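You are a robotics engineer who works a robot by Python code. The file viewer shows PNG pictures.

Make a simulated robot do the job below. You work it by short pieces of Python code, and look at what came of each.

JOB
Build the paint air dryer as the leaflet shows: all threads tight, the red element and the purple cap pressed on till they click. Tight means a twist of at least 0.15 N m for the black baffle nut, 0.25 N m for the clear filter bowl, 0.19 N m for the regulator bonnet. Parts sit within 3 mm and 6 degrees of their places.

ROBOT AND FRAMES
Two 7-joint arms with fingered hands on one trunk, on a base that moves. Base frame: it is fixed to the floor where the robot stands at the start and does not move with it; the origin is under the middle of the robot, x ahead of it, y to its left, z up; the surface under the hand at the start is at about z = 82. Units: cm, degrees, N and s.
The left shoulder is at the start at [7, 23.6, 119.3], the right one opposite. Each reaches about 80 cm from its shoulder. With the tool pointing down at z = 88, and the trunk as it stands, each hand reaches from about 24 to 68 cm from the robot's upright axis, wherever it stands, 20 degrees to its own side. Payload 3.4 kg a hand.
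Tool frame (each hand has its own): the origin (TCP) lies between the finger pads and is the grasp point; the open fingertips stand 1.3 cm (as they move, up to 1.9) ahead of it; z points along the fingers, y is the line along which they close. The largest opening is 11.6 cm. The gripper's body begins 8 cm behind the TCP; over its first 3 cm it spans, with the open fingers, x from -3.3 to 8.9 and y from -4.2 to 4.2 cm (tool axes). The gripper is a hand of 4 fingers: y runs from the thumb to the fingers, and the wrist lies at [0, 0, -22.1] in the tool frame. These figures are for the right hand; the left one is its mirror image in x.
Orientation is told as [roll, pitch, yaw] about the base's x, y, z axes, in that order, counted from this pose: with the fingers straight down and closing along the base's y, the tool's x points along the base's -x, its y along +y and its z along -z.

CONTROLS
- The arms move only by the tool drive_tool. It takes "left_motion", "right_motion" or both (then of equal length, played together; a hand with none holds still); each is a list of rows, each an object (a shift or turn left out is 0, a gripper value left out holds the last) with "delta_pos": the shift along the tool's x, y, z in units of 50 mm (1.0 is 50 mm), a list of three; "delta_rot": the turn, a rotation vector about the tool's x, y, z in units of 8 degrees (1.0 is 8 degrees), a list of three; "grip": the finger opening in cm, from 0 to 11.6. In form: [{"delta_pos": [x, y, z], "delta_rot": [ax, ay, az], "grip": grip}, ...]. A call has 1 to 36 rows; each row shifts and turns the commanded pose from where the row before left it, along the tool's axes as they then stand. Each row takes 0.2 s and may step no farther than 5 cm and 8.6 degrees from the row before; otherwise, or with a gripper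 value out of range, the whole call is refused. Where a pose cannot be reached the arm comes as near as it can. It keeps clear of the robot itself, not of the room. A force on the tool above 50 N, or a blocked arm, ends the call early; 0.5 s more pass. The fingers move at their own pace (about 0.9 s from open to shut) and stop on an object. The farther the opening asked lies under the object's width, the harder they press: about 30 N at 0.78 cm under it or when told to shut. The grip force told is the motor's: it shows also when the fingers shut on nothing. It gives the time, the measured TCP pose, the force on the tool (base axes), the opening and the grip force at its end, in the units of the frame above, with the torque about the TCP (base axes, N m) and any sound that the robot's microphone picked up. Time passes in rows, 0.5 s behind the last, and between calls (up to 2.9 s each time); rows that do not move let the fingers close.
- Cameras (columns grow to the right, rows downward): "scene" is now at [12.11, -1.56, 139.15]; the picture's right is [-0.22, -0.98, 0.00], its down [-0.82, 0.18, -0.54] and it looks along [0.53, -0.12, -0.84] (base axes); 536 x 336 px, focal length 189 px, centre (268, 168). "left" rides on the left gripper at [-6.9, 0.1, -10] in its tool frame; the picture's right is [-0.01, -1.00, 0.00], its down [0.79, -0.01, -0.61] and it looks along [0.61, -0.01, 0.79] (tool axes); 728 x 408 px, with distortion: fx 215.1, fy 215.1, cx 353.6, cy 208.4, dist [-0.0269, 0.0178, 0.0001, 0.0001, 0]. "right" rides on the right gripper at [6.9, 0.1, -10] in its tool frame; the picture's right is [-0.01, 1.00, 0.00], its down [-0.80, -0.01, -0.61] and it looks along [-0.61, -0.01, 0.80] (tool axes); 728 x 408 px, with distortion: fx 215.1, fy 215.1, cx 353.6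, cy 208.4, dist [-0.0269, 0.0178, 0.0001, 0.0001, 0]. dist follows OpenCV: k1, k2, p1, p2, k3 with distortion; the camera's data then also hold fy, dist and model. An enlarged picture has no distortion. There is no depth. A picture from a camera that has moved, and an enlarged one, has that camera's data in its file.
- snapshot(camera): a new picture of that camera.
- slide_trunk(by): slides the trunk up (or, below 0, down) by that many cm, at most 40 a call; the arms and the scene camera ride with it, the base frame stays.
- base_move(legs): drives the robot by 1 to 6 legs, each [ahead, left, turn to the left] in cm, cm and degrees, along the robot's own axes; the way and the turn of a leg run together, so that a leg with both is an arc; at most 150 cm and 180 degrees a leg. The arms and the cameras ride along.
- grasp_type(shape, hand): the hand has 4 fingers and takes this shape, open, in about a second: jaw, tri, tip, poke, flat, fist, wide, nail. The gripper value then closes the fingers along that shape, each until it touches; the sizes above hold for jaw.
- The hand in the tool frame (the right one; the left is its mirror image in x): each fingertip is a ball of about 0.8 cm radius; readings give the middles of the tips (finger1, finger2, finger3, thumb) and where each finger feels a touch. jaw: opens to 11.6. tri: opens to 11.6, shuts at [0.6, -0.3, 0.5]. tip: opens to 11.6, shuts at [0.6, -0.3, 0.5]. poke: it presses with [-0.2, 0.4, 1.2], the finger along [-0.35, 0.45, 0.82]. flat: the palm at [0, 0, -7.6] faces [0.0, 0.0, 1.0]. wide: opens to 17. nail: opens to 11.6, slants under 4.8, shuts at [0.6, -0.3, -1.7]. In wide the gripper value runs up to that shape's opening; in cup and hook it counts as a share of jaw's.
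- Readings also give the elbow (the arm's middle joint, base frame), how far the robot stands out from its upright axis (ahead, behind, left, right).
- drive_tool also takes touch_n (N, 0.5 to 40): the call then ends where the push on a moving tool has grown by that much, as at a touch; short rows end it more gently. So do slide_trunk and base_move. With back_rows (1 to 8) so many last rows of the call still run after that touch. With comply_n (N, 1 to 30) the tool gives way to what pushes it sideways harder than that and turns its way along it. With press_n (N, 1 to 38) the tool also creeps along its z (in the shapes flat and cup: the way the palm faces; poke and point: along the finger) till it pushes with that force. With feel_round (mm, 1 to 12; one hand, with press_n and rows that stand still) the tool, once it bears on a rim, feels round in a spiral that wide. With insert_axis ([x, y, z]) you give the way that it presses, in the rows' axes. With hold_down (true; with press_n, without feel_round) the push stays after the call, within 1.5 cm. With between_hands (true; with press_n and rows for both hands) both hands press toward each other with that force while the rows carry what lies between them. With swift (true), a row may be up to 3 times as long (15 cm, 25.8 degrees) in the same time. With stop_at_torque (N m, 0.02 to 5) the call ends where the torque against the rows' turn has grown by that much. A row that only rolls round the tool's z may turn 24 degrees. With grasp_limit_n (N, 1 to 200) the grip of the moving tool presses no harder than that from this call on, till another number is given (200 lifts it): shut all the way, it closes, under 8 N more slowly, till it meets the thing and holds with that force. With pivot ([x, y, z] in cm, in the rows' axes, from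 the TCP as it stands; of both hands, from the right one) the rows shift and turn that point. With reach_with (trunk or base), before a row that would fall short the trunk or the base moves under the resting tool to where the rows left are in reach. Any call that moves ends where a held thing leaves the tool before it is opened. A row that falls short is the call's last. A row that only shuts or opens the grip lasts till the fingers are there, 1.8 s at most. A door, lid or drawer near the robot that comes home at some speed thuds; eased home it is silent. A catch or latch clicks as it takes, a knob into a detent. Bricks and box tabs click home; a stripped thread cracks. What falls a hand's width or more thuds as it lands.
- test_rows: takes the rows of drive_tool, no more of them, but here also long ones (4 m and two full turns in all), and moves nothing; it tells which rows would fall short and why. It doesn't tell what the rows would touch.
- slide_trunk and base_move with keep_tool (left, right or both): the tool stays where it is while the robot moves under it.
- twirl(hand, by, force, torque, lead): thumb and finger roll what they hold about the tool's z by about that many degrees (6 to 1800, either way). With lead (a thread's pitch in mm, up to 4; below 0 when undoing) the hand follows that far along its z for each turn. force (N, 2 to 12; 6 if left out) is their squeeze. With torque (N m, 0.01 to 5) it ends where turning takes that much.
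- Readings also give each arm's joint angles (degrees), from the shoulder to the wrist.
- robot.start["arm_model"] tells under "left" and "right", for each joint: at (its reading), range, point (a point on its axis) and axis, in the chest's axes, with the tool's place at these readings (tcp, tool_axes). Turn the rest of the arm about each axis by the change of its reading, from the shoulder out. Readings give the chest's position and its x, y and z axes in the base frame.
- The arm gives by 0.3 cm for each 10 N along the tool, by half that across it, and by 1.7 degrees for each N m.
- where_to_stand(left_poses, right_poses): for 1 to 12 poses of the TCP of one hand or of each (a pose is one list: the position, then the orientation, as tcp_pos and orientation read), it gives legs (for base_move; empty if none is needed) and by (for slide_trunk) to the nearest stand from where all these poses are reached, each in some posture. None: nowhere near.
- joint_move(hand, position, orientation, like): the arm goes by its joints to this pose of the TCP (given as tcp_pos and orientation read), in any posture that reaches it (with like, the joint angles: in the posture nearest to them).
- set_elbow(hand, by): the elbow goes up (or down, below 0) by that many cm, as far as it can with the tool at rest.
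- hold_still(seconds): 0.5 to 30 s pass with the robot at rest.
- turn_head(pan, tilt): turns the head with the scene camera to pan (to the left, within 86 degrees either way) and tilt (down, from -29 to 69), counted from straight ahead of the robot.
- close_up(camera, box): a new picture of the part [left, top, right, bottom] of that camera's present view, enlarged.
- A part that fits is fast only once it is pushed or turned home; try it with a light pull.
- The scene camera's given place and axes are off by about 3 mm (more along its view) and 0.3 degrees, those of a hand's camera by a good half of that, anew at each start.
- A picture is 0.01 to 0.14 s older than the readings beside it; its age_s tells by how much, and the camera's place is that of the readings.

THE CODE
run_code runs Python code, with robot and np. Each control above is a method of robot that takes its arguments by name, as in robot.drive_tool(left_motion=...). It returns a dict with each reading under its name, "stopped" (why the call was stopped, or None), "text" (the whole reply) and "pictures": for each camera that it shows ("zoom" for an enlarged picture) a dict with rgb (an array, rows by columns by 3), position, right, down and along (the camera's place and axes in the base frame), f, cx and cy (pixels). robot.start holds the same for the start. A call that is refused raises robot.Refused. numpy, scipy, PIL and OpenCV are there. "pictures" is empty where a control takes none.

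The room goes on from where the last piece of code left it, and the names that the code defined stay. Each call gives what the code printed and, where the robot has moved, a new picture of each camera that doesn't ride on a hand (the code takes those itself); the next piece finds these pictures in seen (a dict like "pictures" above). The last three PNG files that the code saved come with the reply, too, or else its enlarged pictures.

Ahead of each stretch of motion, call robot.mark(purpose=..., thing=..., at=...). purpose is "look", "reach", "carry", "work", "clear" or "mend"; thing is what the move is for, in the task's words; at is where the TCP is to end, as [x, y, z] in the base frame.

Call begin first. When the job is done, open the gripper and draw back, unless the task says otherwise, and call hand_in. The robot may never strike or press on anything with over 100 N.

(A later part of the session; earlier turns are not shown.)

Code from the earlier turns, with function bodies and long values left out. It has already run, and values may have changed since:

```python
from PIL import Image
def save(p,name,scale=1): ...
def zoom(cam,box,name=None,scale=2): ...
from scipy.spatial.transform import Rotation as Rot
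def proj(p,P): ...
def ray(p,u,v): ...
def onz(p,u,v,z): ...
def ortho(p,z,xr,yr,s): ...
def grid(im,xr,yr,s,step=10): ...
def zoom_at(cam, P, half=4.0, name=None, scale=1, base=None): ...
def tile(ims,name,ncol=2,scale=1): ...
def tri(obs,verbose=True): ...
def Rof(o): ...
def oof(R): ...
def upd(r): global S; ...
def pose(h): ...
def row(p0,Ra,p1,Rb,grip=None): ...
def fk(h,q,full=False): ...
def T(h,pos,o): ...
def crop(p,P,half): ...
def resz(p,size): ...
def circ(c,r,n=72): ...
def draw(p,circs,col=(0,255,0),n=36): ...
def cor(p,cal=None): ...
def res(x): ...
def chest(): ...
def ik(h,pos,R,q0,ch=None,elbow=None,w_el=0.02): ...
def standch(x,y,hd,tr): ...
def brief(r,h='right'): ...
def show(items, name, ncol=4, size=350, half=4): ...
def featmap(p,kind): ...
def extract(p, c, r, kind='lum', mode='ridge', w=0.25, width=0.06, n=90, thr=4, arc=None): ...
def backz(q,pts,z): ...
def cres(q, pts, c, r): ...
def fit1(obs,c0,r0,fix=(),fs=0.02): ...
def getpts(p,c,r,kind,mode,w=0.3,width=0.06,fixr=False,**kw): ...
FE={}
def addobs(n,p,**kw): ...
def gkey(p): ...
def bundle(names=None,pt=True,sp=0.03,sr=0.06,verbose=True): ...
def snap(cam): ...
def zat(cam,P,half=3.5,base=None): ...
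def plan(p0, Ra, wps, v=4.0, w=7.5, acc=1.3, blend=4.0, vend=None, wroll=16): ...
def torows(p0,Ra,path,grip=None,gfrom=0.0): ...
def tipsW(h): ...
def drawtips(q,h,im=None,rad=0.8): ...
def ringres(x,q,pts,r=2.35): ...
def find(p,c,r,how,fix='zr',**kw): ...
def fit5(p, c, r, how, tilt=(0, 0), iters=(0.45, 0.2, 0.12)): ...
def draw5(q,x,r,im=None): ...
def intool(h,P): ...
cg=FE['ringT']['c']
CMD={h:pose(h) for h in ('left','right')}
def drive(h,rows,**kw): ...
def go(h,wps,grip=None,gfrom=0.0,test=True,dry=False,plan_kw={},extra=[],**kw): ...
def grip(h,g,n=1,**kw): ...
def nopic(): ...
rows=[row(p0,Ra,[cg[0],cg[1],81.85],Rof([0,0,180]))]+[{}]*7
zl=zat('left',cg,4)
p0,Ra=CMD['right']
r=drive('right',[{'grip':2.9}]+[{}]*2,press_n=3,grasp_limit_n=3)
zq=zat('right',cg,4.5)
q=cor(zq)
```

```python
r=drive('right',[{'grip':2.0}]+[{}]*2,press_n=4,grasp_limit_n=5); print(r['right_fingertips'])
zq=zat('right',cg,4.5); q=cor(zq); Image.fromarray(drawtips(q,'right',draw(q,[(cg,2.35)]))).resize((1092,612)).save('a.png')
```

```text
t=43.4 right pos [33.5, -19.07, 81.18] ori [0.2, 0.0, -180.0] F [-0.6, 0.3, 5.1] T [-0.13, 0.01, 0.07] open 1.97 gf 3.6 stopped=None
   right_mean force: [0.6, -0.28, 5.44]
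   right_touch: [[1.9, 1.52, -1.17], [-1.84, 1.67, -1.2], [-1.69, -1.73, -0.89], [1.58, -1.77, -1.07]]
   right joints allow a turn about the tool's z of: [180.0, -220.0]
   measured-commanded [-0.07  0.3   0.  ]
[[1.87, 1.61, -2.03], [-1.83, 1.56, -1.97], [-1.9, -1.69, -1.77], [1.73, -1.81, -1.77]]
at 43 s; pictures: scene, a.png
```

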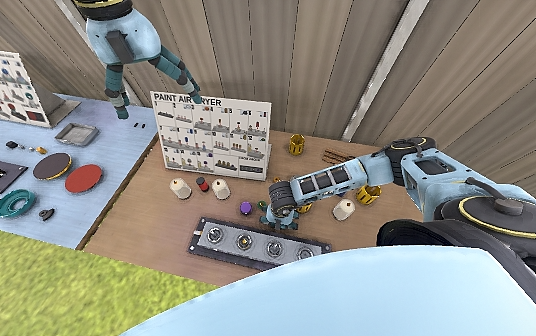

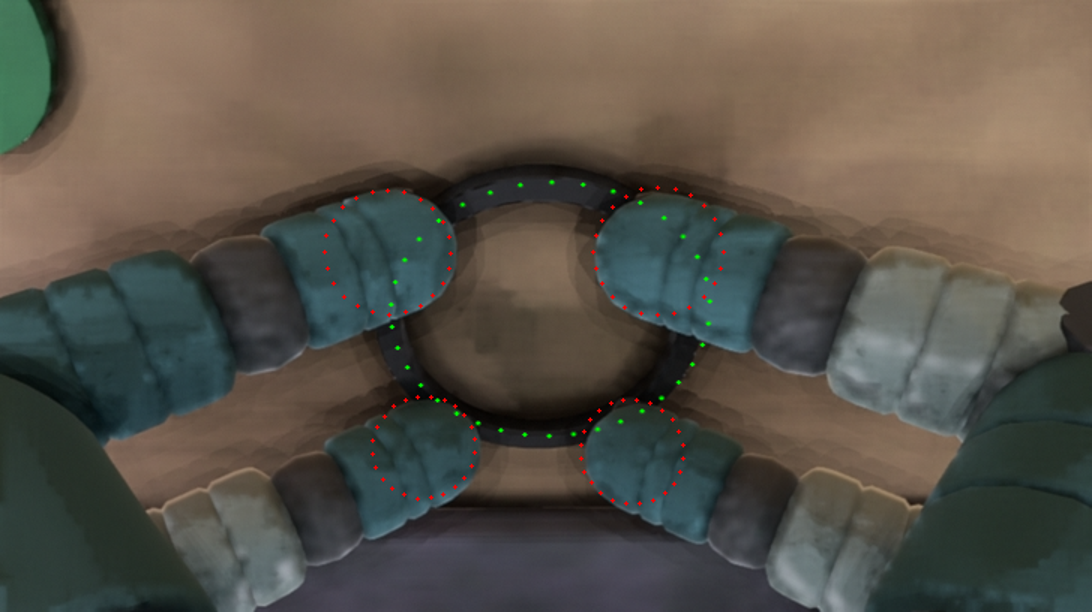

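```python
CMD['right']=pose('right')
r=drive('right',[{'grip':3.6}]+[{}]*4,press_n=12); print(r['right_fingertips'])
r=drive('right',[{'grip':1.7}]+[{}]*2,press_n=12,grasp_limit_n=12); print(r['right_fingertips'])
zq=zat('right',cg,4.5); q=cor(zq); Image.fromarray(drawtips(q,'right',draw(q,[(cg,2.35)]))).resize((1092,612)).save('a.png')
```

```text
t=45.5 right pos [33.53, -19.0, 81.43] ori [0.6, 0.3, -179.8] F [-0.2, 3.7, 11.4] T [-0.31, -0.09, 0.05] open 3.66 gf 0.1 stopped=None
   right_mean force: [-0.07, 4.4, 10.84]
   right_touch: [[1.7, 2.4, -0.89], [-1.93, 2.65, -0.76], -, -]
   right joints allow a turn about the tool's z of: [180.0, -220.0]
[[1.88, 2.49, -1.69], [-1.86, 2.66, -1.42], [-1.92, -2.49, -1.67], [1.79, -2.52, -1.72]]
t=47.4 right pos [33.49, -19.15, 80.98] ori [0.0, 0.3, -179.9] F [-0.7, 0.1, 11.8] T [0.05, -0.08, 0.0] open 1.53 gf 2.6 stopped=None
   right_mean force: [0.06, -0.28, 6.88]
   right_touch: [[2.29, 0.85, -1.33], [-1.68, 1.75, -1.16], [-1.8, -0.87, -1.42], [1.96, -1.21, -1.23]]
   right joints allow a turn about the tool's z of: [180.0, -220.0]
[[1.9, 1.03, -2.14], [-1.9, 1.74, -1.97], [-1.88, -1.15, -2.07], [1.87, -1.15, -2.08]]
at 47 s; pictures: scene, a.png
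```

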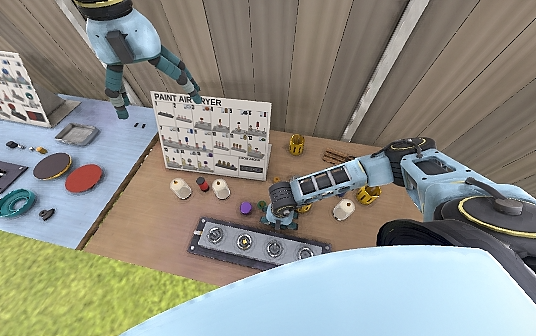

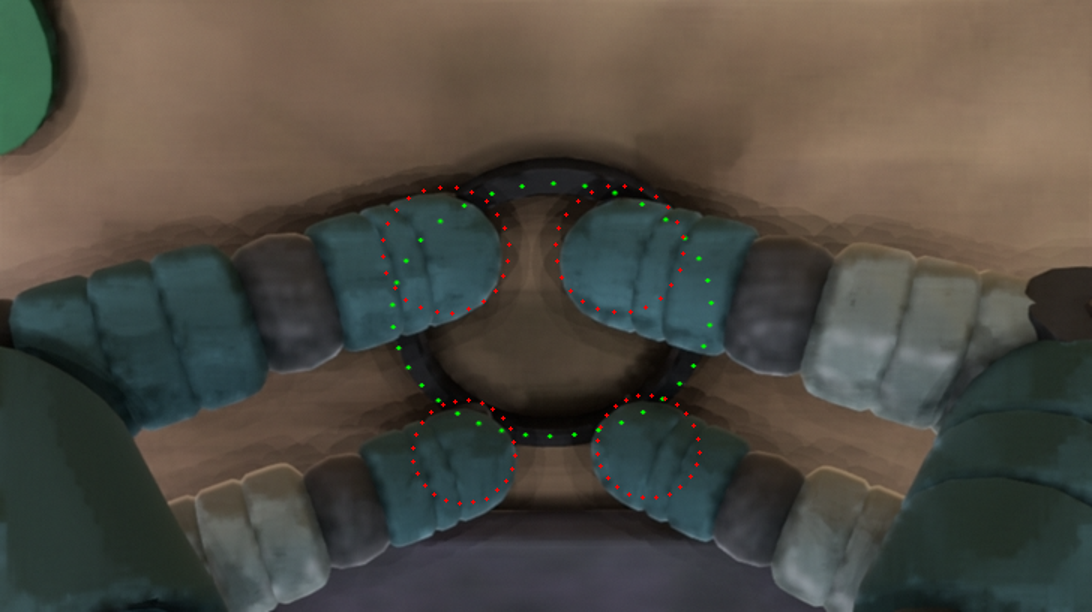

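```python
CMD['right']=pose('right'); p0,Ra=CMD['right']
rows=[row(p0,Ra,p0+[0,0,0.5],Ra),row(p0,Ra,p0+[0,0,0.5],Ra),{}]
r=drive('right',rows); print(r['right_fingertips'])
zq=zat('right',cg,4.5); q=cor(zq); Image.fromarray(drawtips(q,'right',draw(q,[(cg,2.35)]))).resize((1092,612)).save('a.png')
```

```text
t=48.7 right pos [33.52, -19.34, 81.73] ori [0.0, 0.2, -179.9] F [0.0, 0.3, 0.3] T [0.01, 0.02, -0.03] open 1.73 gf 0.0 stopped=stopped in row 3 (right hand): the held thing left the tool; the commanded pose is now the measured one
   right joints allow a turn about the tool's z of: [180.0, -220.0]
   stopped in row 3 (right hand): the held thing left the tool; the commanded pose is now the measured one
[[1.92, 1.58, -1.71], [-1.92, 1.65, -1.75], [-1.98, -1.65, -1.68], [1.86, -1.68, -1.71]]
at 49 s; pictures: scene, a.png
```

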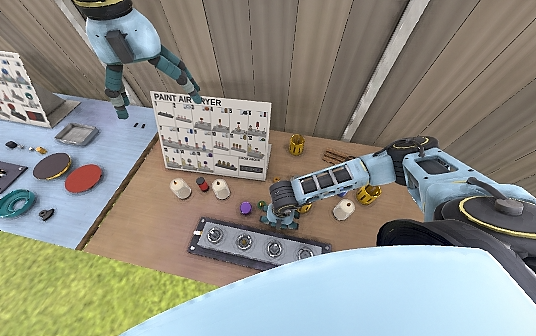

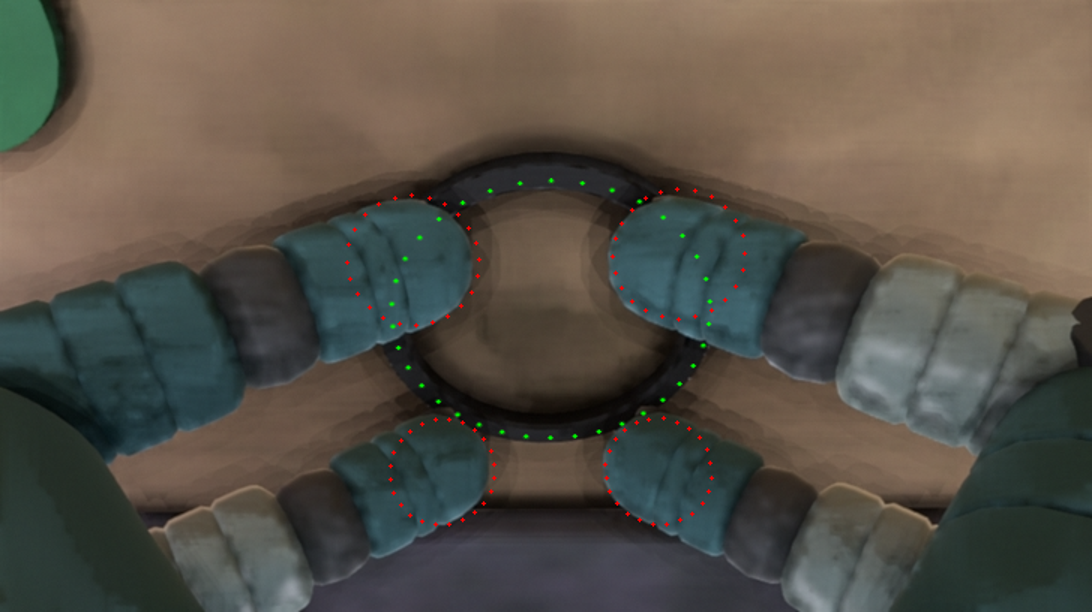

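```python
r=grip('right',3.3); print(r['right_fingertips'])
zq=zat('right',cg,4.5); cn,_,n=find(zq,cg,2.34,FE['ring0']['how'],'zr'); print(cn,n,intool('right',cn))
p0,Ra=CMD['right']
r=drive('right',[row(p0,Ra,[cn[0],cn[1],81.7],Rof([0,0,180])),{}]+[{'delta_pos':[0,0,0.05]}]+[{}]*5,press_n=10); print(r['right_fingertips'])
zq=zat('right',cg,4.5); q=cor(zq); Image.fromarray(drawtips(q,'right',draw(q,[(cn,2.35)]))).resize((1092,612)).save('a.png')
```

```text
t=49.5 right pos [33.52, -19.33, 81.73] ori [0.0, 0.2, -179.9] F [-0.2, -0.1, -0.3] T [0.02, 0.01, -0.01] open 3.33 gf 0.1 stopped=None
   right_mean force: [0.06, -0.04, -0.08]
   right joints allow a turn about the tool's z of: [180.0, -220.0]
[[1.85, 2.42, -1.66], [-1.9, 2.44, -1.71], [-1.95, -2.34, -1.74], [1.87, -2.38, -1.81]]
[ 33.67 -19.27  82.37] 74 [ 0.15 -0.06 -0.63]
t=51.5 right pos [33.71, -19.2, 81.22] ori [0.0, 0.2, -179.9] F [1.5, -2.1, 11.8] T [-0.02, 0.06, 0.02] open 3.24 gf 0.1 stopped=None
   right_mean force: [1.3, -1.7, 12.33]
   right_touch: [[1.65, 2.03, -1.01], [-1.86, 2.21, -0.86], [-2.02, -2.26, -0.81], [1.37, -2.33, -0.79]]
   right joints allow a turn about the tool's z of: [180.0, -220.0]
[[1.85, 2.42, -1.66], [-1.9, 2.44, -1.71], [-1.95, -2.34, -1.74], [1.78, -2.43, -1.68]]
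at 52 s; pictures: scene, a.png
```

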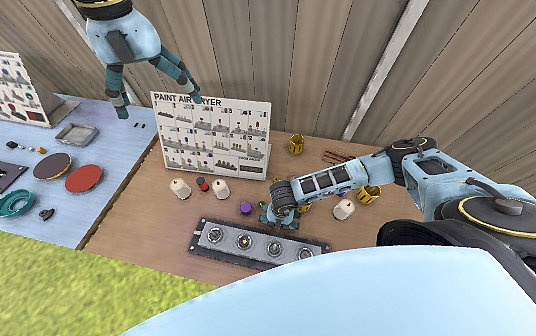

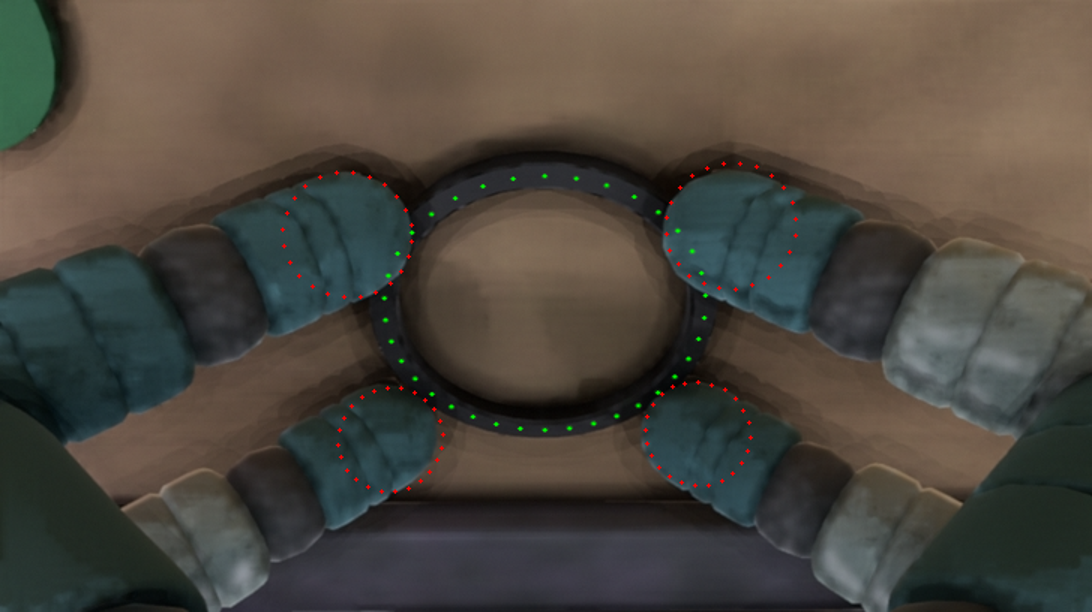

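```python
r=drive('right',[{'grip':2.2}]+[{}]*2,press_n=12,grasp_limit_n=10); print(r['right_fingertips'])
zq=zat('right',cg,4.5); q=cor(zq); Image.fromarray(drawtips(q,'right',draw(q,[(cn,2.35)]))).resize((1092,612)).save('a.png')
```

```text
t=52.5 right pos [33.71, -19.23, 81.11] ori [-0.1, 0.3, -179.9] F [1.5, -1.9, 10.4] T [-0.06, 0.02, -0.01] open 3.06 gf 4.9 stopped=None
   right_mean force: [0.67, -1.55, 9.68]
   right_touch: [[1.63, 2.0, -1.22], [-1.72, 2.01, -1.13], [-1.6, -1.82, -1.27], [1.55, -1.87, -1.22]]
   right joints allow a turn about the tool's z of: [180.0, -220.0]
[[1.91, 2.33, -1.81], [-1.92, 2.19, -1.79], [-1.9, -2.09, -1.88], [1.84, -2.24, -1.93]]
at 53 s; pictures: scene, a.png
```

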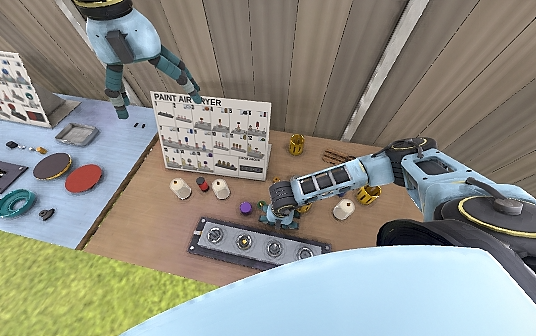

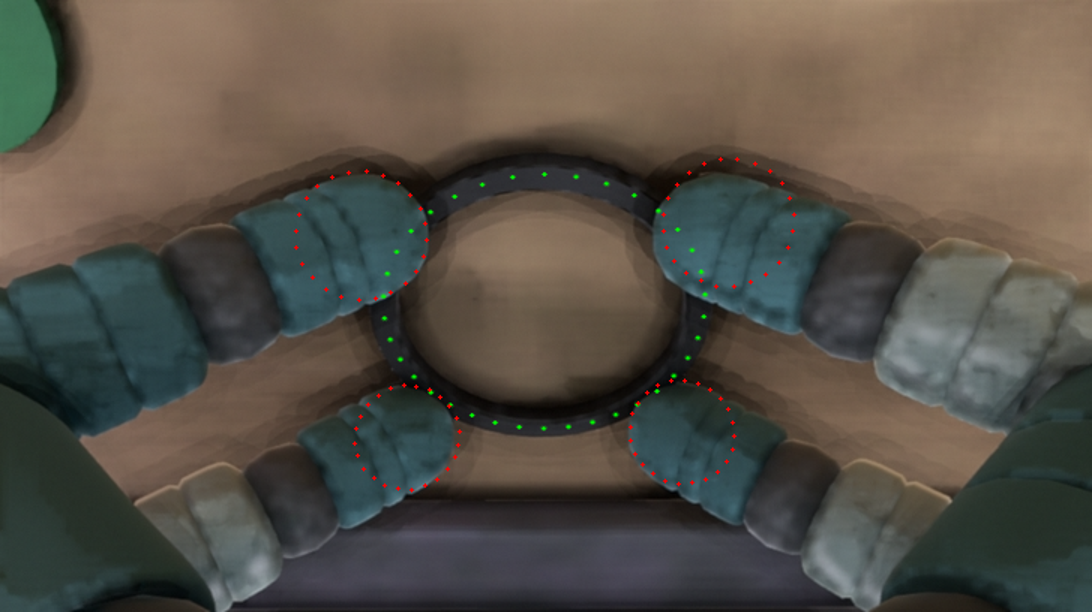

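```python
r=drive('right',[{'grip':1.4}]+[{}]*3,press_n=12,grasp_limit_n=22); print(r['right_fingertips'])
zq=zat('right',cg,4.5); q=cor(zq); Image.fromarray(drawtips(q,'right',draw(q,[(cn,2.35)]))).resize((1092,612)).save('a.png')
```

```text
t=53.5 right pos [33.71, -19.23, 81.11] ori [-0.1, 0.3, -179.9] F [0.9, -2.3, 13.0] T [0.02, 0.0, 0.01] open 3.05 gf 4.9 stopped=None
   right_mean force: [0.71, -1.84, 11.33]
   right_touch: [[1.69, 2.03, -1.06], [-1.72, 2.01, -1.05], [-1.56, -1.83, -1.26], [1.61, -1.86, -1.19]]
   right joints allow a turn about the tool's z of: [180.0, -220.0]
[[1.91, 2.33, -1.81], [-1.86, 2.2, -1.87], [-1.9, -2.09, -1.88], [1.84, -2.24, -1.93]]
at 54 s; pictures: scene, a.png
```

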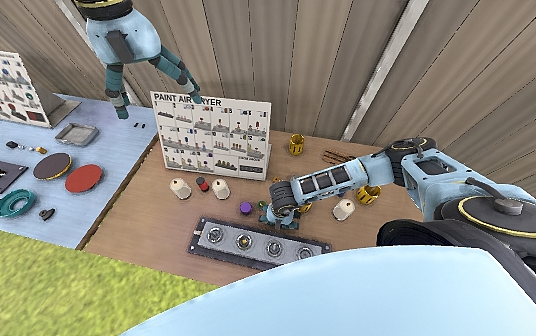

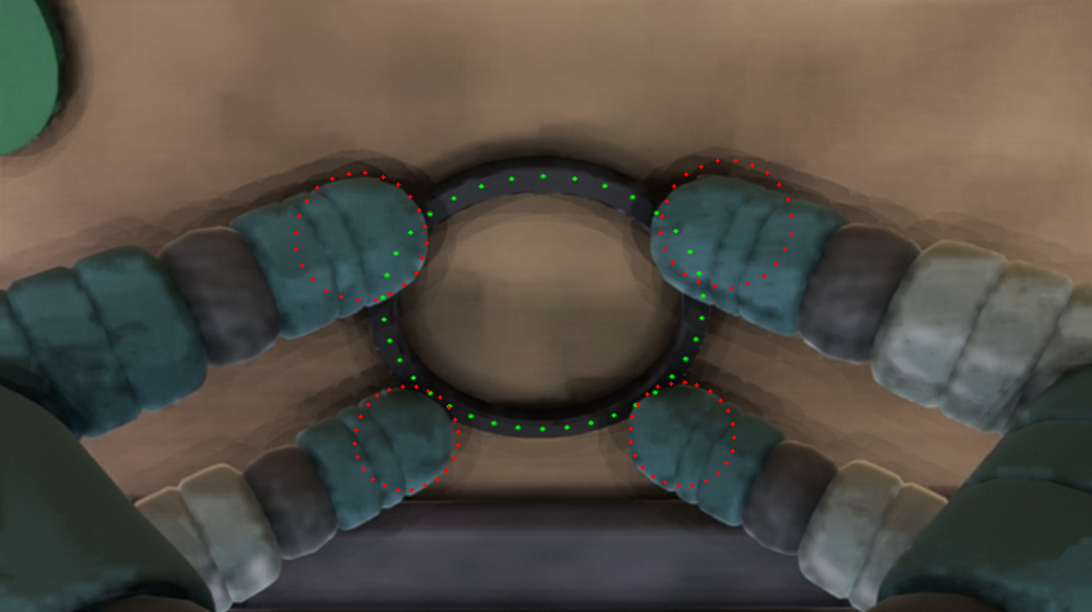

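```python
CMD['right']=pose('right'); p0,Ra=CMD['right']
r=drive('right',[{'delta_pos':[0,0,-0.16]},{'delta_pos':[0,0,-0.16]}]); print(r['right_fingertips'])
zq=zat('right',cg,4.5); q=cor(zq); Image.fromarray(drawtips(q,'right',draw(q,[(cn,2.35)]))).resize((1092,612)).save('a.png')
```

```text
t=54.7 right pos [33.67, -19.23, 82.17] ori [0.0, 0.2, -179.9] F [-0.2, 1.0, 1.2] T [0.01, -0.01, 0.01] open 1.44 gf 21.8 stopped=stopped in row 2 (right hand): the held thing left the tool; the commanded pose is now the measured one
   right joints allow a turn about the tool's z of: [180.0, -220.0]
   stopped in row 2 (right hand): the held thing left the tool; the commanded pose is now the measured one
[[1.97, 1.19, -2.0], [-1.87, 1.21, -2.05], [-1.87, -1.22, -2.03], [1.88, -1.35, -1.86]]
at 55 s; pictures: scene, a.png
```

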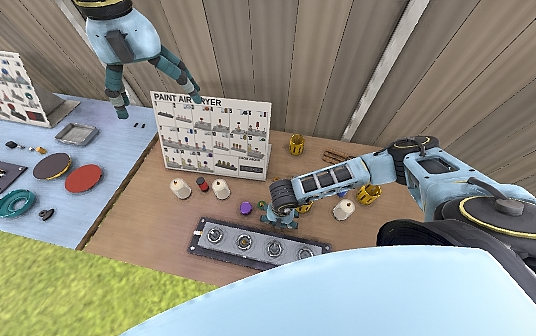

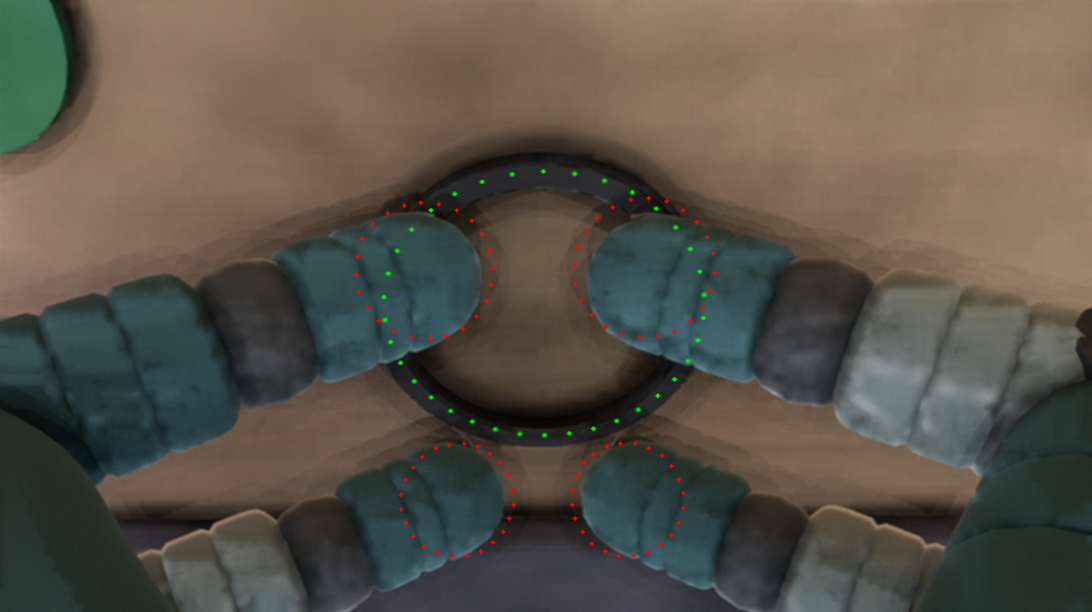

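```python
CMD['right']=pose('right')
go('right',[([cn[0],cn[1],85.2],180)],plan_kw=dict(v=2))
r=brief(robot.grasp_type(shape='jaw',hand='right'))
r=grip('right',4.6); print(r['right_fingertips'])
zq=zat('right',cg,4.5); cn,_,n=find(zq,cn,2.34,FE['ring0']['how'],'zr'); print(cn,n,intool('right',cn))
go('right',[([cn[0],cn[1],83.6],180)],plan_kw=dict(v=1.5))
r=drive('right',[{}]*5,press_n=3); print(r['right_fingertips'])
zq=zat('right',cg,4.5); q=cor(zq); Image.fromarray(drawtips(q,'right',draw(q,[(cn,2.35)]))).resize((1092,612)).save('a.png')
```

```text
t=55.8 right pos [33.6, -19.37, 85.22] ori [-0.1, 0.3, -179.9] F [0.5, 0.4, 0.2] T [0.03, 0.01, -0.02] open 1.35 gf 0.1 stopped=None
   right joints allow a turn about the tool's z of: [180.0, -220.0]
   measured-commanded [-0.07 -0.1   0.02]
t=56.7 right pos [33.6, -19.38, 85.22] ori [0.0, 0.2, -179.9] F [0.5, 0.7, 0.4] T [-0.02, 0.02, 0.0] open 11.36 gf 0.1 stopped=None
t=58.4 right pos [33.6, -19.39, 85.21] ori [0.0, 0.2, -179.9] F [0.0, 0.4, -0.1] T [0.0, -0.01, 0.02] open 4.52 gf 0.1 stopped=None
   right_mean force: [0.23, 0.01, -0.06]
   right joints allow a turn about the tool's z of: [180.0, -220.0]
   measured-commanded [-0.07 -0.12  0.01]
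[[1.84, 3.09, 0.52], [-1.9, 3.09, 0.51], [-1.89, -3.07, 0.41], [1.9, -3.07, 0.5]]
[ 33.69 -19.13  82.37] 88 [ 0.08 -0.26  2.85]
t=59.3 right pos [33.68, -19.25, 83.63] ori [0.1, 0.2, -179.9] F [1.1, 0.6, 0.6] T [0.01, 0.0, 0.0] open 4.60 gf 0.0 stopped=None
   right joints allow a turn about the tool's z of: [180.0, -220.0]
   measured-commanded [-0.01 -0.12  0.03]
t=60.5 right pos [33.68, -19.18, 83.36] ori [0.0, 0.3, -179.9] F [1.0, -0.9, 3.2] T [-0.06, 0.04, 0.02] open 4.60 gf 0.1 stopped=None
   right_mean force: [-0.14, -0.32, 0.74]
   right_touch: [[1.7, 3.41, 1.33], [-2.11, 3.37, 1.36], [-2.03, -3.39, 1.44], -]
   right joints allow a turn about the tool's z of: [180.0, -220.0]
[[1.84, 3.09, 0.52], [-1.9, 3.09, 0.51], [-1.89, -3.07, 0.41], [1.9, -3.07, 0.5]]
at 61 s; pictures: scene, a.png
```

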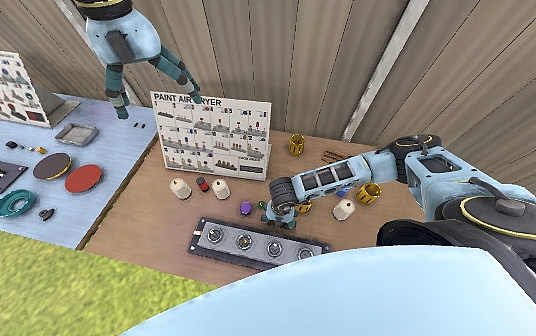

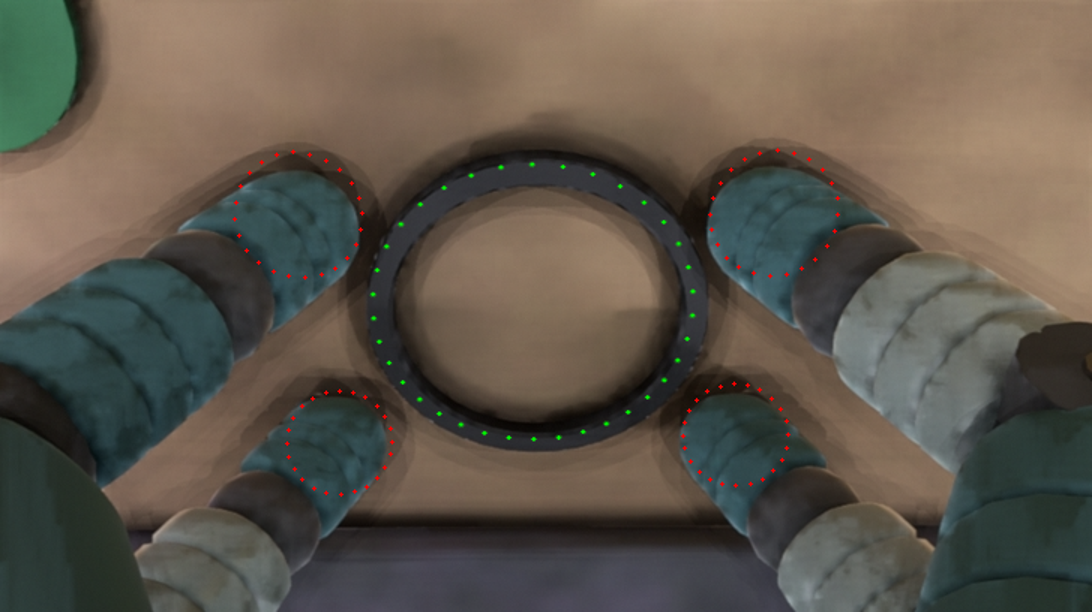

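```python
r=drive('right',[{'grip':2.6}]+[{}]*1,press_n=3,grasp_limit_n=3); print(r['right_fingertips'])
zq=zat('right',cg,4.5); q=cor(zq); im1=drawtips(q,'right',draw(q,[(cn,2.35)]))
r=drive('right',[{'delta_pos':[0,0,-0.1]},{'delta_pos':[0,0,-0.16]}]); print(r['right_fingertips'])
zq=zat('right',cg,4.5); q=cor(zq); tile([im1,drawtips(q,'right',draw(q,[(cn,2.35)]))],'a.png',2)
```

```text
t=61.9 right pos [33.68, -19.2, 83.38] ori [0.0, 0.3, -179.9] F [0.2, 0.6, 3.9] T [-0.01, 0.01, 0.03] open 2.95 gf 3.1 stopped=None
   right_mean force: [-0.32, 0.01, 3.45]
   right_touch: [[1.7, 2.02, 1.04], [-1.65, 1.81, 1.03], [-1.66, -1.83, 1.02], [1.67, -1.92, 1.01]]
   right joints allow a turn about the tool's z of: [180.0, -220.0]
[[1.92, 2.19, 0.38], [-1.93, 2.06, 0.43], [-1.91, -2.0, 0.38], [1.86, -2.22, 0.42]]
t=63.2 right pos [33.8, -19.22, 84.56] ori [0.0, 0.3, -179.9] F [-0.7, 0.3, -0.5] T [-0.05, 0.01, -0.01] open 2.61 gf 0.1 stopped=stopped in row 2 (right hand): the held thing left the tool; the commanded pose is now the measured one
   right joints allow a turn about the tool's z of: [180.0, -220.0]
   stopped in row 2 (right hand): the held thing left the tool; the commanded pose is now the measured one
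[[1.9, 2.14, 0.38], [-1.93, 2.06, 0.43], [-1.91, -2.0, 0.38], [1.85, -2.09, 0.5]]
at 63 s; pictures: scene, a.png
```

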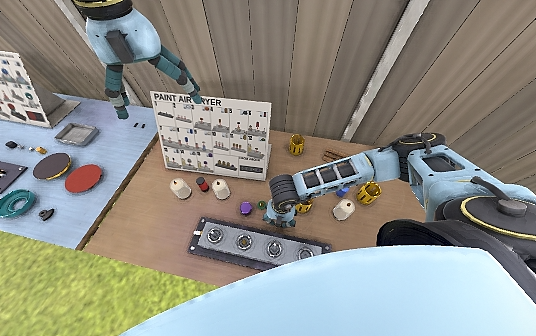

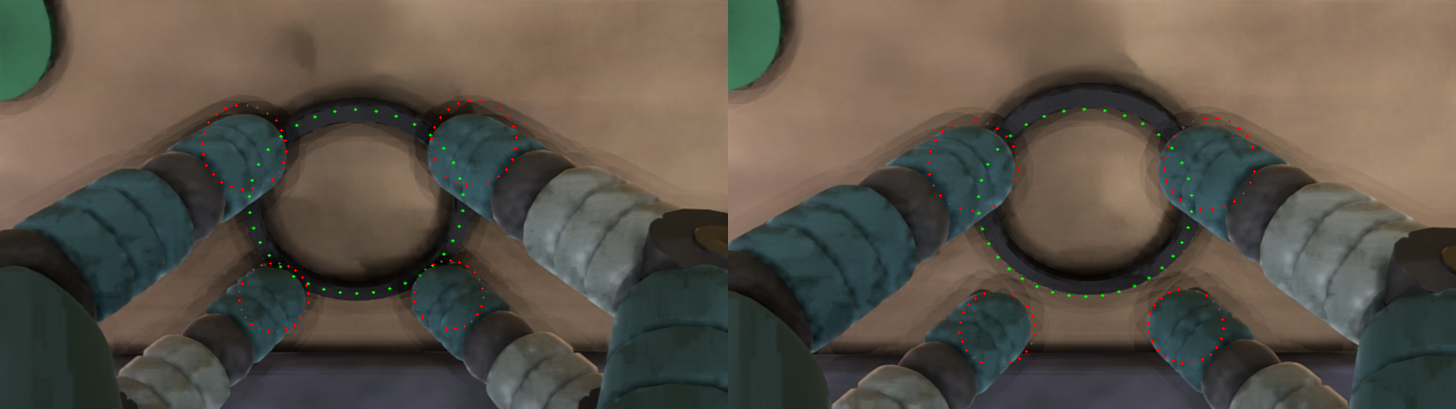

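```python
CMD['right']=pose('right')
r=grip('right',3.9)
zq=zat('right',cg,4.5); cn,_,n=find(zq,cn+[0.3,0,0],2.34,FE['ring0']['how'],'zr'); print(cn,n,intool('right',cn))
go('right',[([cn[0],cn[1]+0.03,83.45],180)],plan_kw=dict(v=1.0))
r=drive('right',[{}]*4,press_n=6); print(r['right_fingertips'])
r=drive('right',[{'grip':3.1}]+[{}]*1,press_n=6,grasp_limit_n=2.5); print(r['right_fingertips'])
zq=zat('right',cg,4.5); q=cor(zq); im1=drawtips(q,'right',draw(q,[(cn,2.35)])); tile([im1],'a.png',1)
```

```text
t=63.8 right pos [33.79, -19.22, 84.52] ori [0.0, 0.2, -179.9] F [0.0, 0.3, -0.7] T [0.01, -0.02, 0.01] open 3.87 gf 0.1 stopped=None
   right_mean force: [-0.09, -0.01, 0.39]
   right joints allow a turn about the tool's z of: [180.0, -220.0]
[ 33.95 -19.22  82.37] 74 [0.15 0.   2.16]
t=64.7 right pos [33.69, -19.25, 83.39] ori [0.0, 0.2, -179.9] F [1.1, -0.4, -0.1] T [-0.02, -0.02, 0.02] open 3.92 gf 0.1 stopped=None
   right joints allow a turn about the tool's z of: [180.0, -220.0]
   measured-commanded [-0.26 -0.06 -0.06]
t=65.6 right pos [33.82, -19.32, 83.41] ori [-0.1, 0.3, -179.9] F [-0.4, -0.7, 6.4] T [0.04, -0.01, 0.04] open 3.93 gf 0.0 stopped=None
   right_mean force: [0.33, -0.31, 4.05]
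   right_touch: [[1.54, 2.99, 1.29], [-1.92, 3.03, 1.34], [-2.09, -2.87, 1.32], [1.63, -3.0, 1.31]]
   right joints allow a turn about the tool's z of: [180.0, -220.0]
   measured-commanded [-0.13 -0.13  0.  ]
[[1.89, 2.78, 0.43], [-1.83, 2.83, 0.45], [-1.86, -2.77, 0.44], [2.0, -2.71, 0.53]]
t=66.3 right pos [33.75, -19.15, 83.32] ori [-0.1, 0.3, -179.9] F [-1.0, 1.2, 3.1] T [0.02, 0.04, 0.02] open 3.47 gf 2.9 stopped=None
   right_mean force: [0.38, 0.1, 5.84]
   right_touch: [[1.71, 2.0, 0.85], [-2.03, 2.65, 1.37], [-1.94, -2.29, 1.23], [1.44, -2.47, 1.34]]
   right joints allow a turn about the tool's z of: [180.0, -220.0]
   measured-commanded [-0.2   0.04  0.  ]
[[1.94, 2.35, 0.38], [-1.86, 2.55, 0.5], [-1.98, -2.44, 0.38], [1.86, -2.51, 0.45]]
at 66 s; pictures: scene, a.png
```

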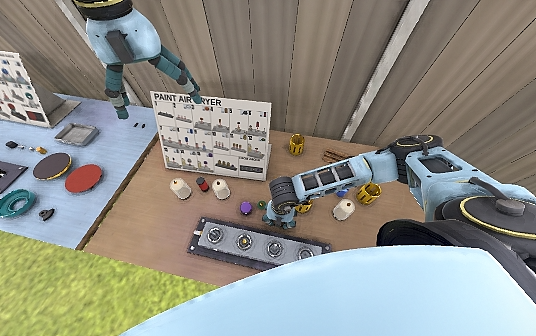

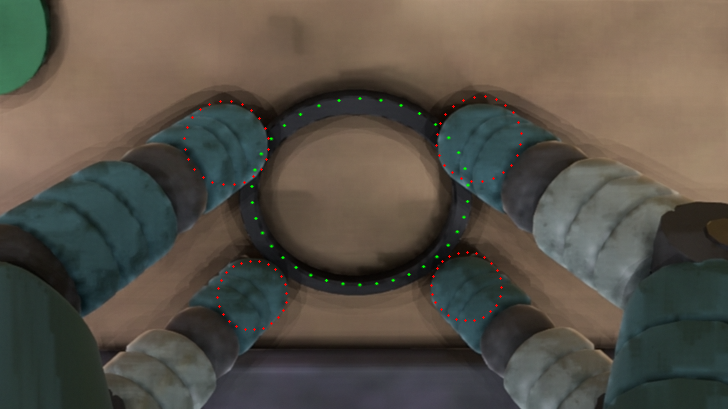

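```python
r=drive('right',[{'delta_pos':[0,0,-0.04]},{'delta_pos':[0,0,-0.08]},{'delta_pos':[0,0,-0.12]}]); print(r['right_fingertips'])
zq=zat('right',cg,4.5); q=cor(zq); im1=drawtips(q,'right',draw(q,[(cn,2.35)])); tile([im1],'a.png',1)
```

```text
t=67.5 right pos [33.77, -19.17, 84.02] ori [0.0, 0.2, -179.9] F [0.8, 0.3, -0.3] T [0.01, -0.03, 0.0] open 2.96 gf 0.0 stopped=stopped in row 3 (right hand): the held thing left the tool; the commanded pose is now the measured one
   right joints allow a turn about the tool's z of: [180.0, -220.0]
   stopped in row 3 (right hand): the held thing left the tool; the commanded pose is now the measured one
[[1.97, 2.31, 0.54], [-1.92, 2.33, 0.53], [-1.96, -2.3, 0.51], [1.94, -2.3, 0.56]]
at 68 s; pictures: scene, a.png
```

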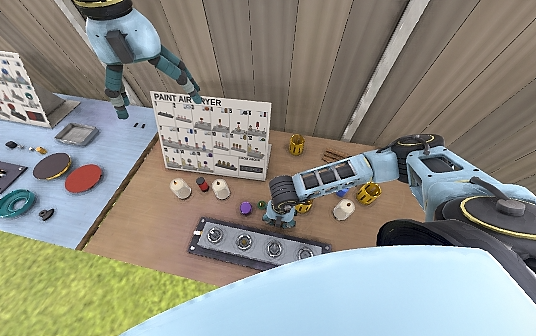

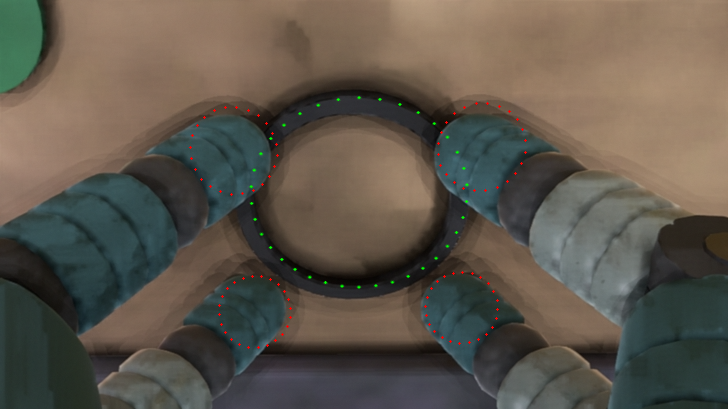

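```python
CMD['right']=pose('right')
c=FE['ring1']['c'].copy(); c[2]=83.62
robot.mark(purpose='reach',thing='second O-ring',at=[c[0],c[1],83.8])
p0=CMD['right'][0]
r=go('right',[(p0+[0,0,11],170),([c[0]-2,c[1]+1.5,95],85),([c[0],c[1],90],76.6),([c[0],c[1],84.4],76.6)],grip=4.9,plan_kw=dict(v=4,w=8,vend=0.4))
print(r['right_fingertips'],r['right_joint angles'])
zq=zat('right',c,4.5); c2,_,n=find(zq,c,2.34,FE['ring0']['how'],'r'); print(c2,n,intool('right',c2))
q=cor(zq); im1=drawtips(q,'right',draw(q,[(c2,2.35)])); tile([im1],'a.png',1)
```

```text
t=73.3 right pos [64.16, -44.81, 84.31] ori [-0.2, 0.2, 76.6] F [-1.1, -0.3, 0.6] T [0.0, 0.01, 0.01] open 4.77 gf 0.1 stopped=None
   right joints allow a turn about the tool's z of: [120.0, -220.0]
[[1.91, 3.19, 0.58], [-1.87, 3.13, 0.5], [-1.91, -3.23, 0.5], [1.9, -3.22, 0.58]] [49.8, 70.2, -79.8, 74.3, -96.0, 59.6, 48.4]
[ 64.3  -44.9   83.81] 81 [ 0.05 -0.15  0.5 ]
at 73 s; pictures: scene, a.png
```

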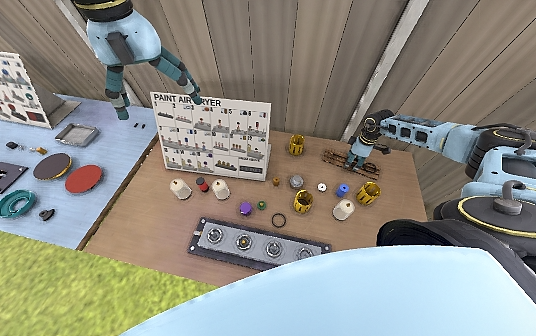

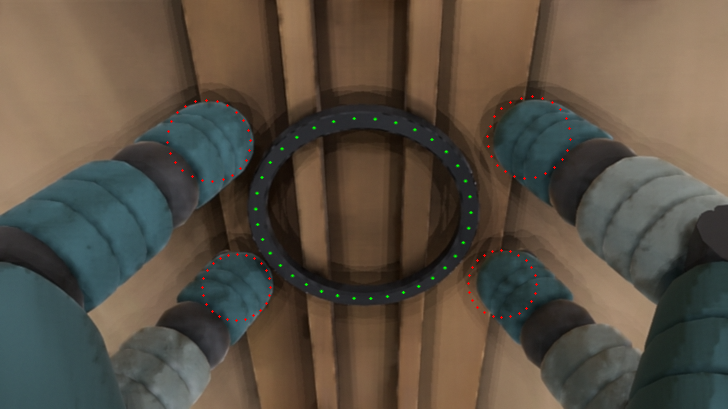

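```python
p0,Ra=CMD['right']; e=pose('right')[0]-p0
r=drive('right',[row(p0,Ra,[64.27-e[0],-44.85-e[1],84.1],Rof([0,0,76.6]),4.2)]+[{}]*5,press_n=2.5); print(r['right_fingertips'])
nopic()
```

```text
t=74.9 right pos [64.31, -44.98, 83.88] ori [-0.1, 0.2, 76.5] F [-0.2, 0.7, 4.3] T [0.0, 0.07, 0.0] open 4.31 gf 0.0 stopped=None
   right_mean force: [0.39, 0.26, 1.37]
   right_touch: [[1.68, 3.08, 1.42], [-2.17, 3.2, 1.29], -, -]
   right joints allow a turn about the tool's z of: [120.0, -220.0]
   measured-commanded [-0.03 -0.12  0.  ]
[[1.94, 2.91, 0.49], [-1.89, 2.87, 0.43], [-1.95, -2.87, 0.41], [1.86, -2.88, 0.45]]
at 75 s; pictures: scene, n.png
```

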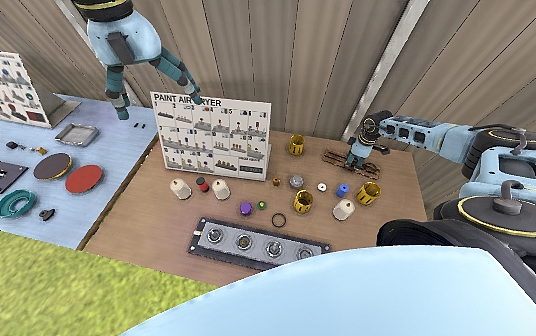

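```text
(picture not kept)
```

```python
r=drive('right',[{'delta_pos':[0,0,-0.006]},{'grip':2.7},{},{}],grasp_limit_n=2); print(r['right_fingertips'])
zq=zat('right',c,4.0); q=cor(zq); im1=drawtips(q,'right',draw(q,[(c2,2.35)])); tile([im1],'a.png',1)
```

```text
t=76.7 right pos [64.28, -44.97, 83.87] ori [-0.3, 0.2, 76.6] F [1.6, -0.5, 4.6] T [-0.04, 0.01, 0.06] open 3.11 gf 2.2 stopped=None
   right_mean force: [0.25, -0.04, 4.69]
   right_touch: [[1.55, 2.32, 1.03], [-1.92, 2.31, 1.08], [-1.63, -1.75, 0.37], [1.59, -2.26, 1.12]]
   right joints allow a turn about the tool's z of: [120.0, -220.0]
   measured-commanded [-0.06 -0.11 -0.04]
[[1.84, 2.17, 0.44], [-1.83, 2.27, 0.38], [-1.83, -2.32, 0.46], [1.89, -2.34, 0.56]]
at 77 s; pictures: scene, a.png
```

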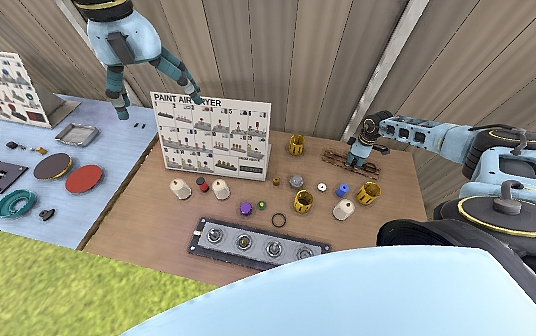

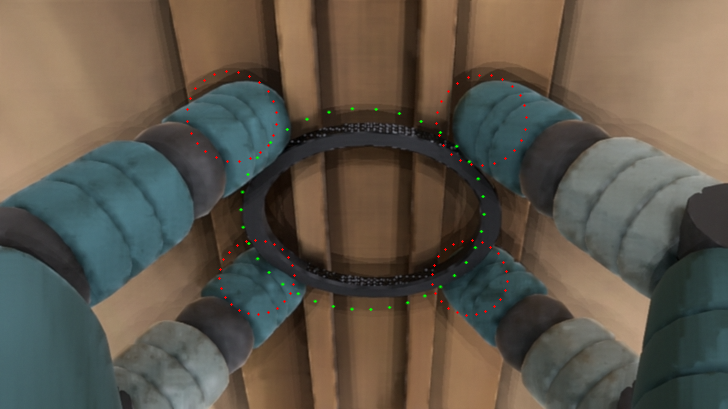

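```python
zs=zat('scene',c,4); zl=zat('left',c,4)
qs=[resz(crop(cor(z),c,4.5),600) for z in (zs,zl)]
tile([draw(q,[(c+[0.05,-0.08,0.1],2.35)]) for q in qs],'b.png',2)
zq=zat('right',c,2.2); save(zq,'a.png',1.6)
```

```text
at 77 s; pictures: b.png, a.png
```

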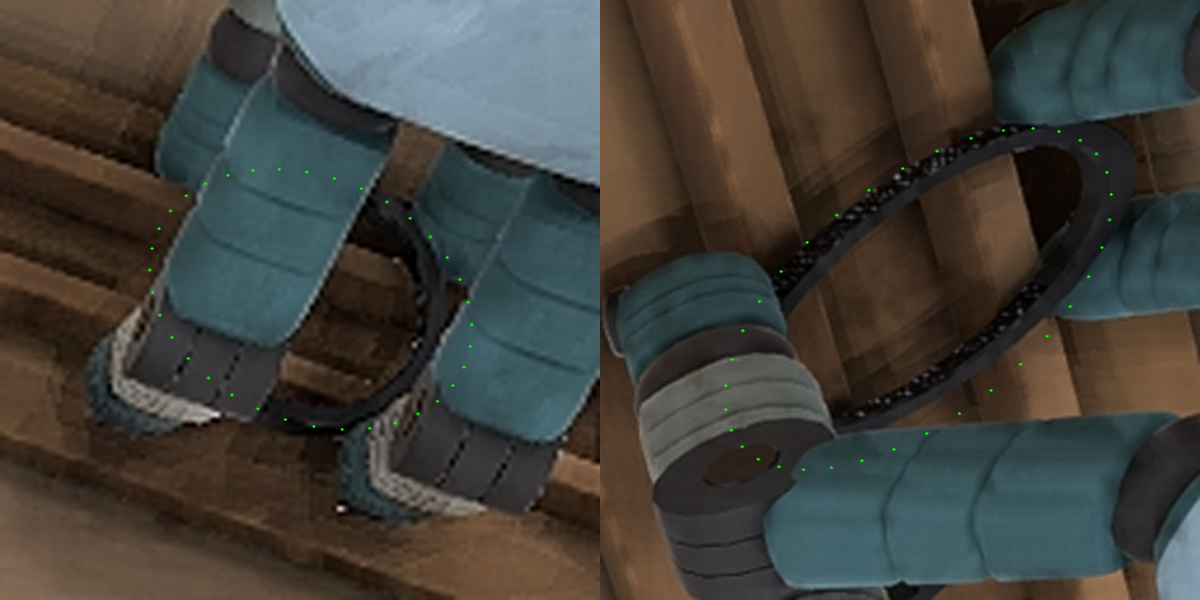

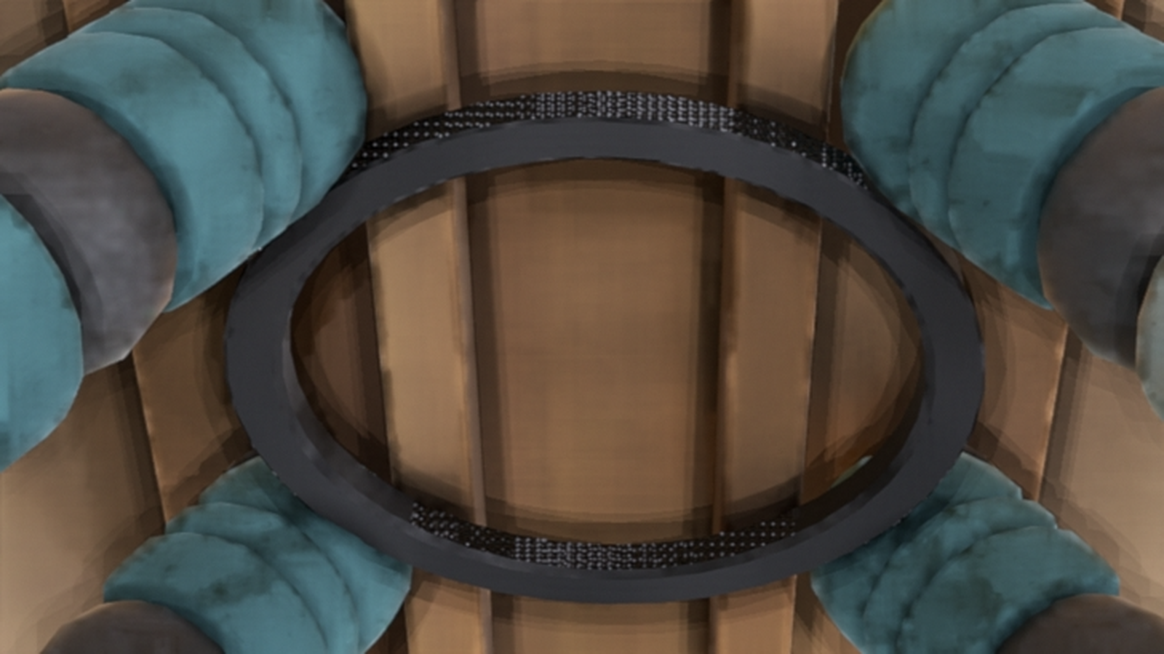

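```python
robot.mark(purpose='carry',thing='second O-ring',at=[23.05,-0.4,88.4])
p0,Ra=CMD['right']
r=go('right',[(p0+[0,0,3],None)],plan_kw=dict(v=1.2,acc=0.4)); print(r['right_fingertips'])
p,R=pose('right'); cr=p+R@[0,0,0.2]
zq=zat('right',cr,3.2); q=cor(zq); tile([drawtips(q,'right',draw(q,[(cr,2.35)]))],'a.png',1)
```

```text
t=78.3 right pos [64.2, -44.86, 86.7] ori [-0.2, 0.2, 76.6] F [0.2, -0.1, 0.9] T [0.03, -0.01, 0.04] open 2.51 gf 0.8 stopped=None
   right_touch: [[1.24, 1.49, 0.3], -, -, -]
   right joints allow a turn about the tool's z of: [120.0, -220.0]
   measured-commanded [-0.14 -0.   -0.21]
[[1.87, 1.93, 0.47], [-1.89, 2.01, 0.36], [-1.92, -2.05, 0.43], [1.9, -1.98, 0.41]]
at 78 s; pictures: scene, a.png
```

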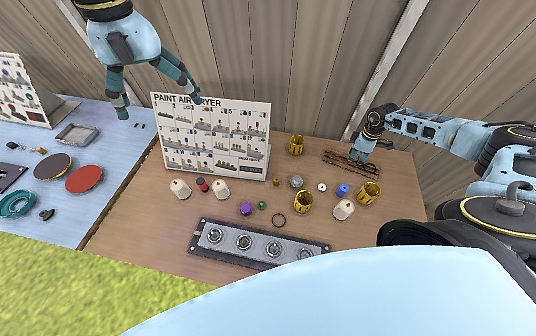

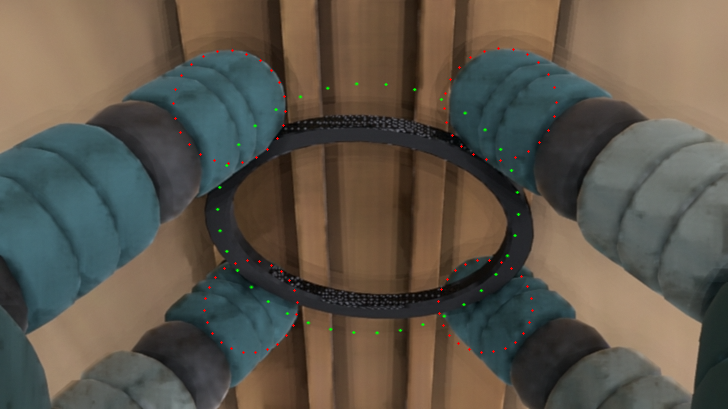

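```python
c=FE['port0']['c'].copy(); p0=CMD['right'][0]
r=go('right',[(p0+[-1,1,10],78),([c[0]+3,c[1]-3,98],90),([c[0],c[1],96],90),([c[0],c[1],89.9],90)],plan_kw=dict(v=3.4,acc=0.7,vend=0.35))
print(r['right_joint angles'],r['right_elbow'],r['right_fingertips'])
b=snap('right'); p,R=pose('right'); cr=p+R@[0,0,0.25]
zq=zat('right',(cr+c)/2,4,b); q=cor(zq)
zs=zat('scene',c,4); zl=zat('left',c,4)
tile([draw(q,[(c,1.92),(cr,2.35)])]+[draw(q,[(c,1.92),(cr,2.35)]) for q in [resz(crop(cor(z),c+[0,0,1],4.5),409) for z in (zs,)]],'a.png',2)
```

```text
t=85.4 right pos [22.91, -0.54, 89.65] ori [-0.1, 0.0, 90.0] F [0.0, -0.2, 0.0] T [-0.01, -0.01, -0.01] open 2.29 gf 0.4 stopped=None
   right_touch: [[1.56, 1.89, 0.04], [-1.61, 1.99, -0.07], [-1.65, -1.79, 0.39], [1.65, -1.68, 0.42]]
   right joints allow a turn about the tool's z of: [70.0, -300.0]
   measured-commanded [-0.14 -0.14 -0.25]
[55.5, 0.2, -93.0, 93.4, -124.9, 89.4, 124.9] [37.99, -27.06, 114.19] [[1.97, 2.03, 0.51], [-1.89, 2.0, 0.5], [-1.89, -1.96, 0.54], [1.95, -2.05, 0.49]]
at 85 s; pictures: scene, a.png
```

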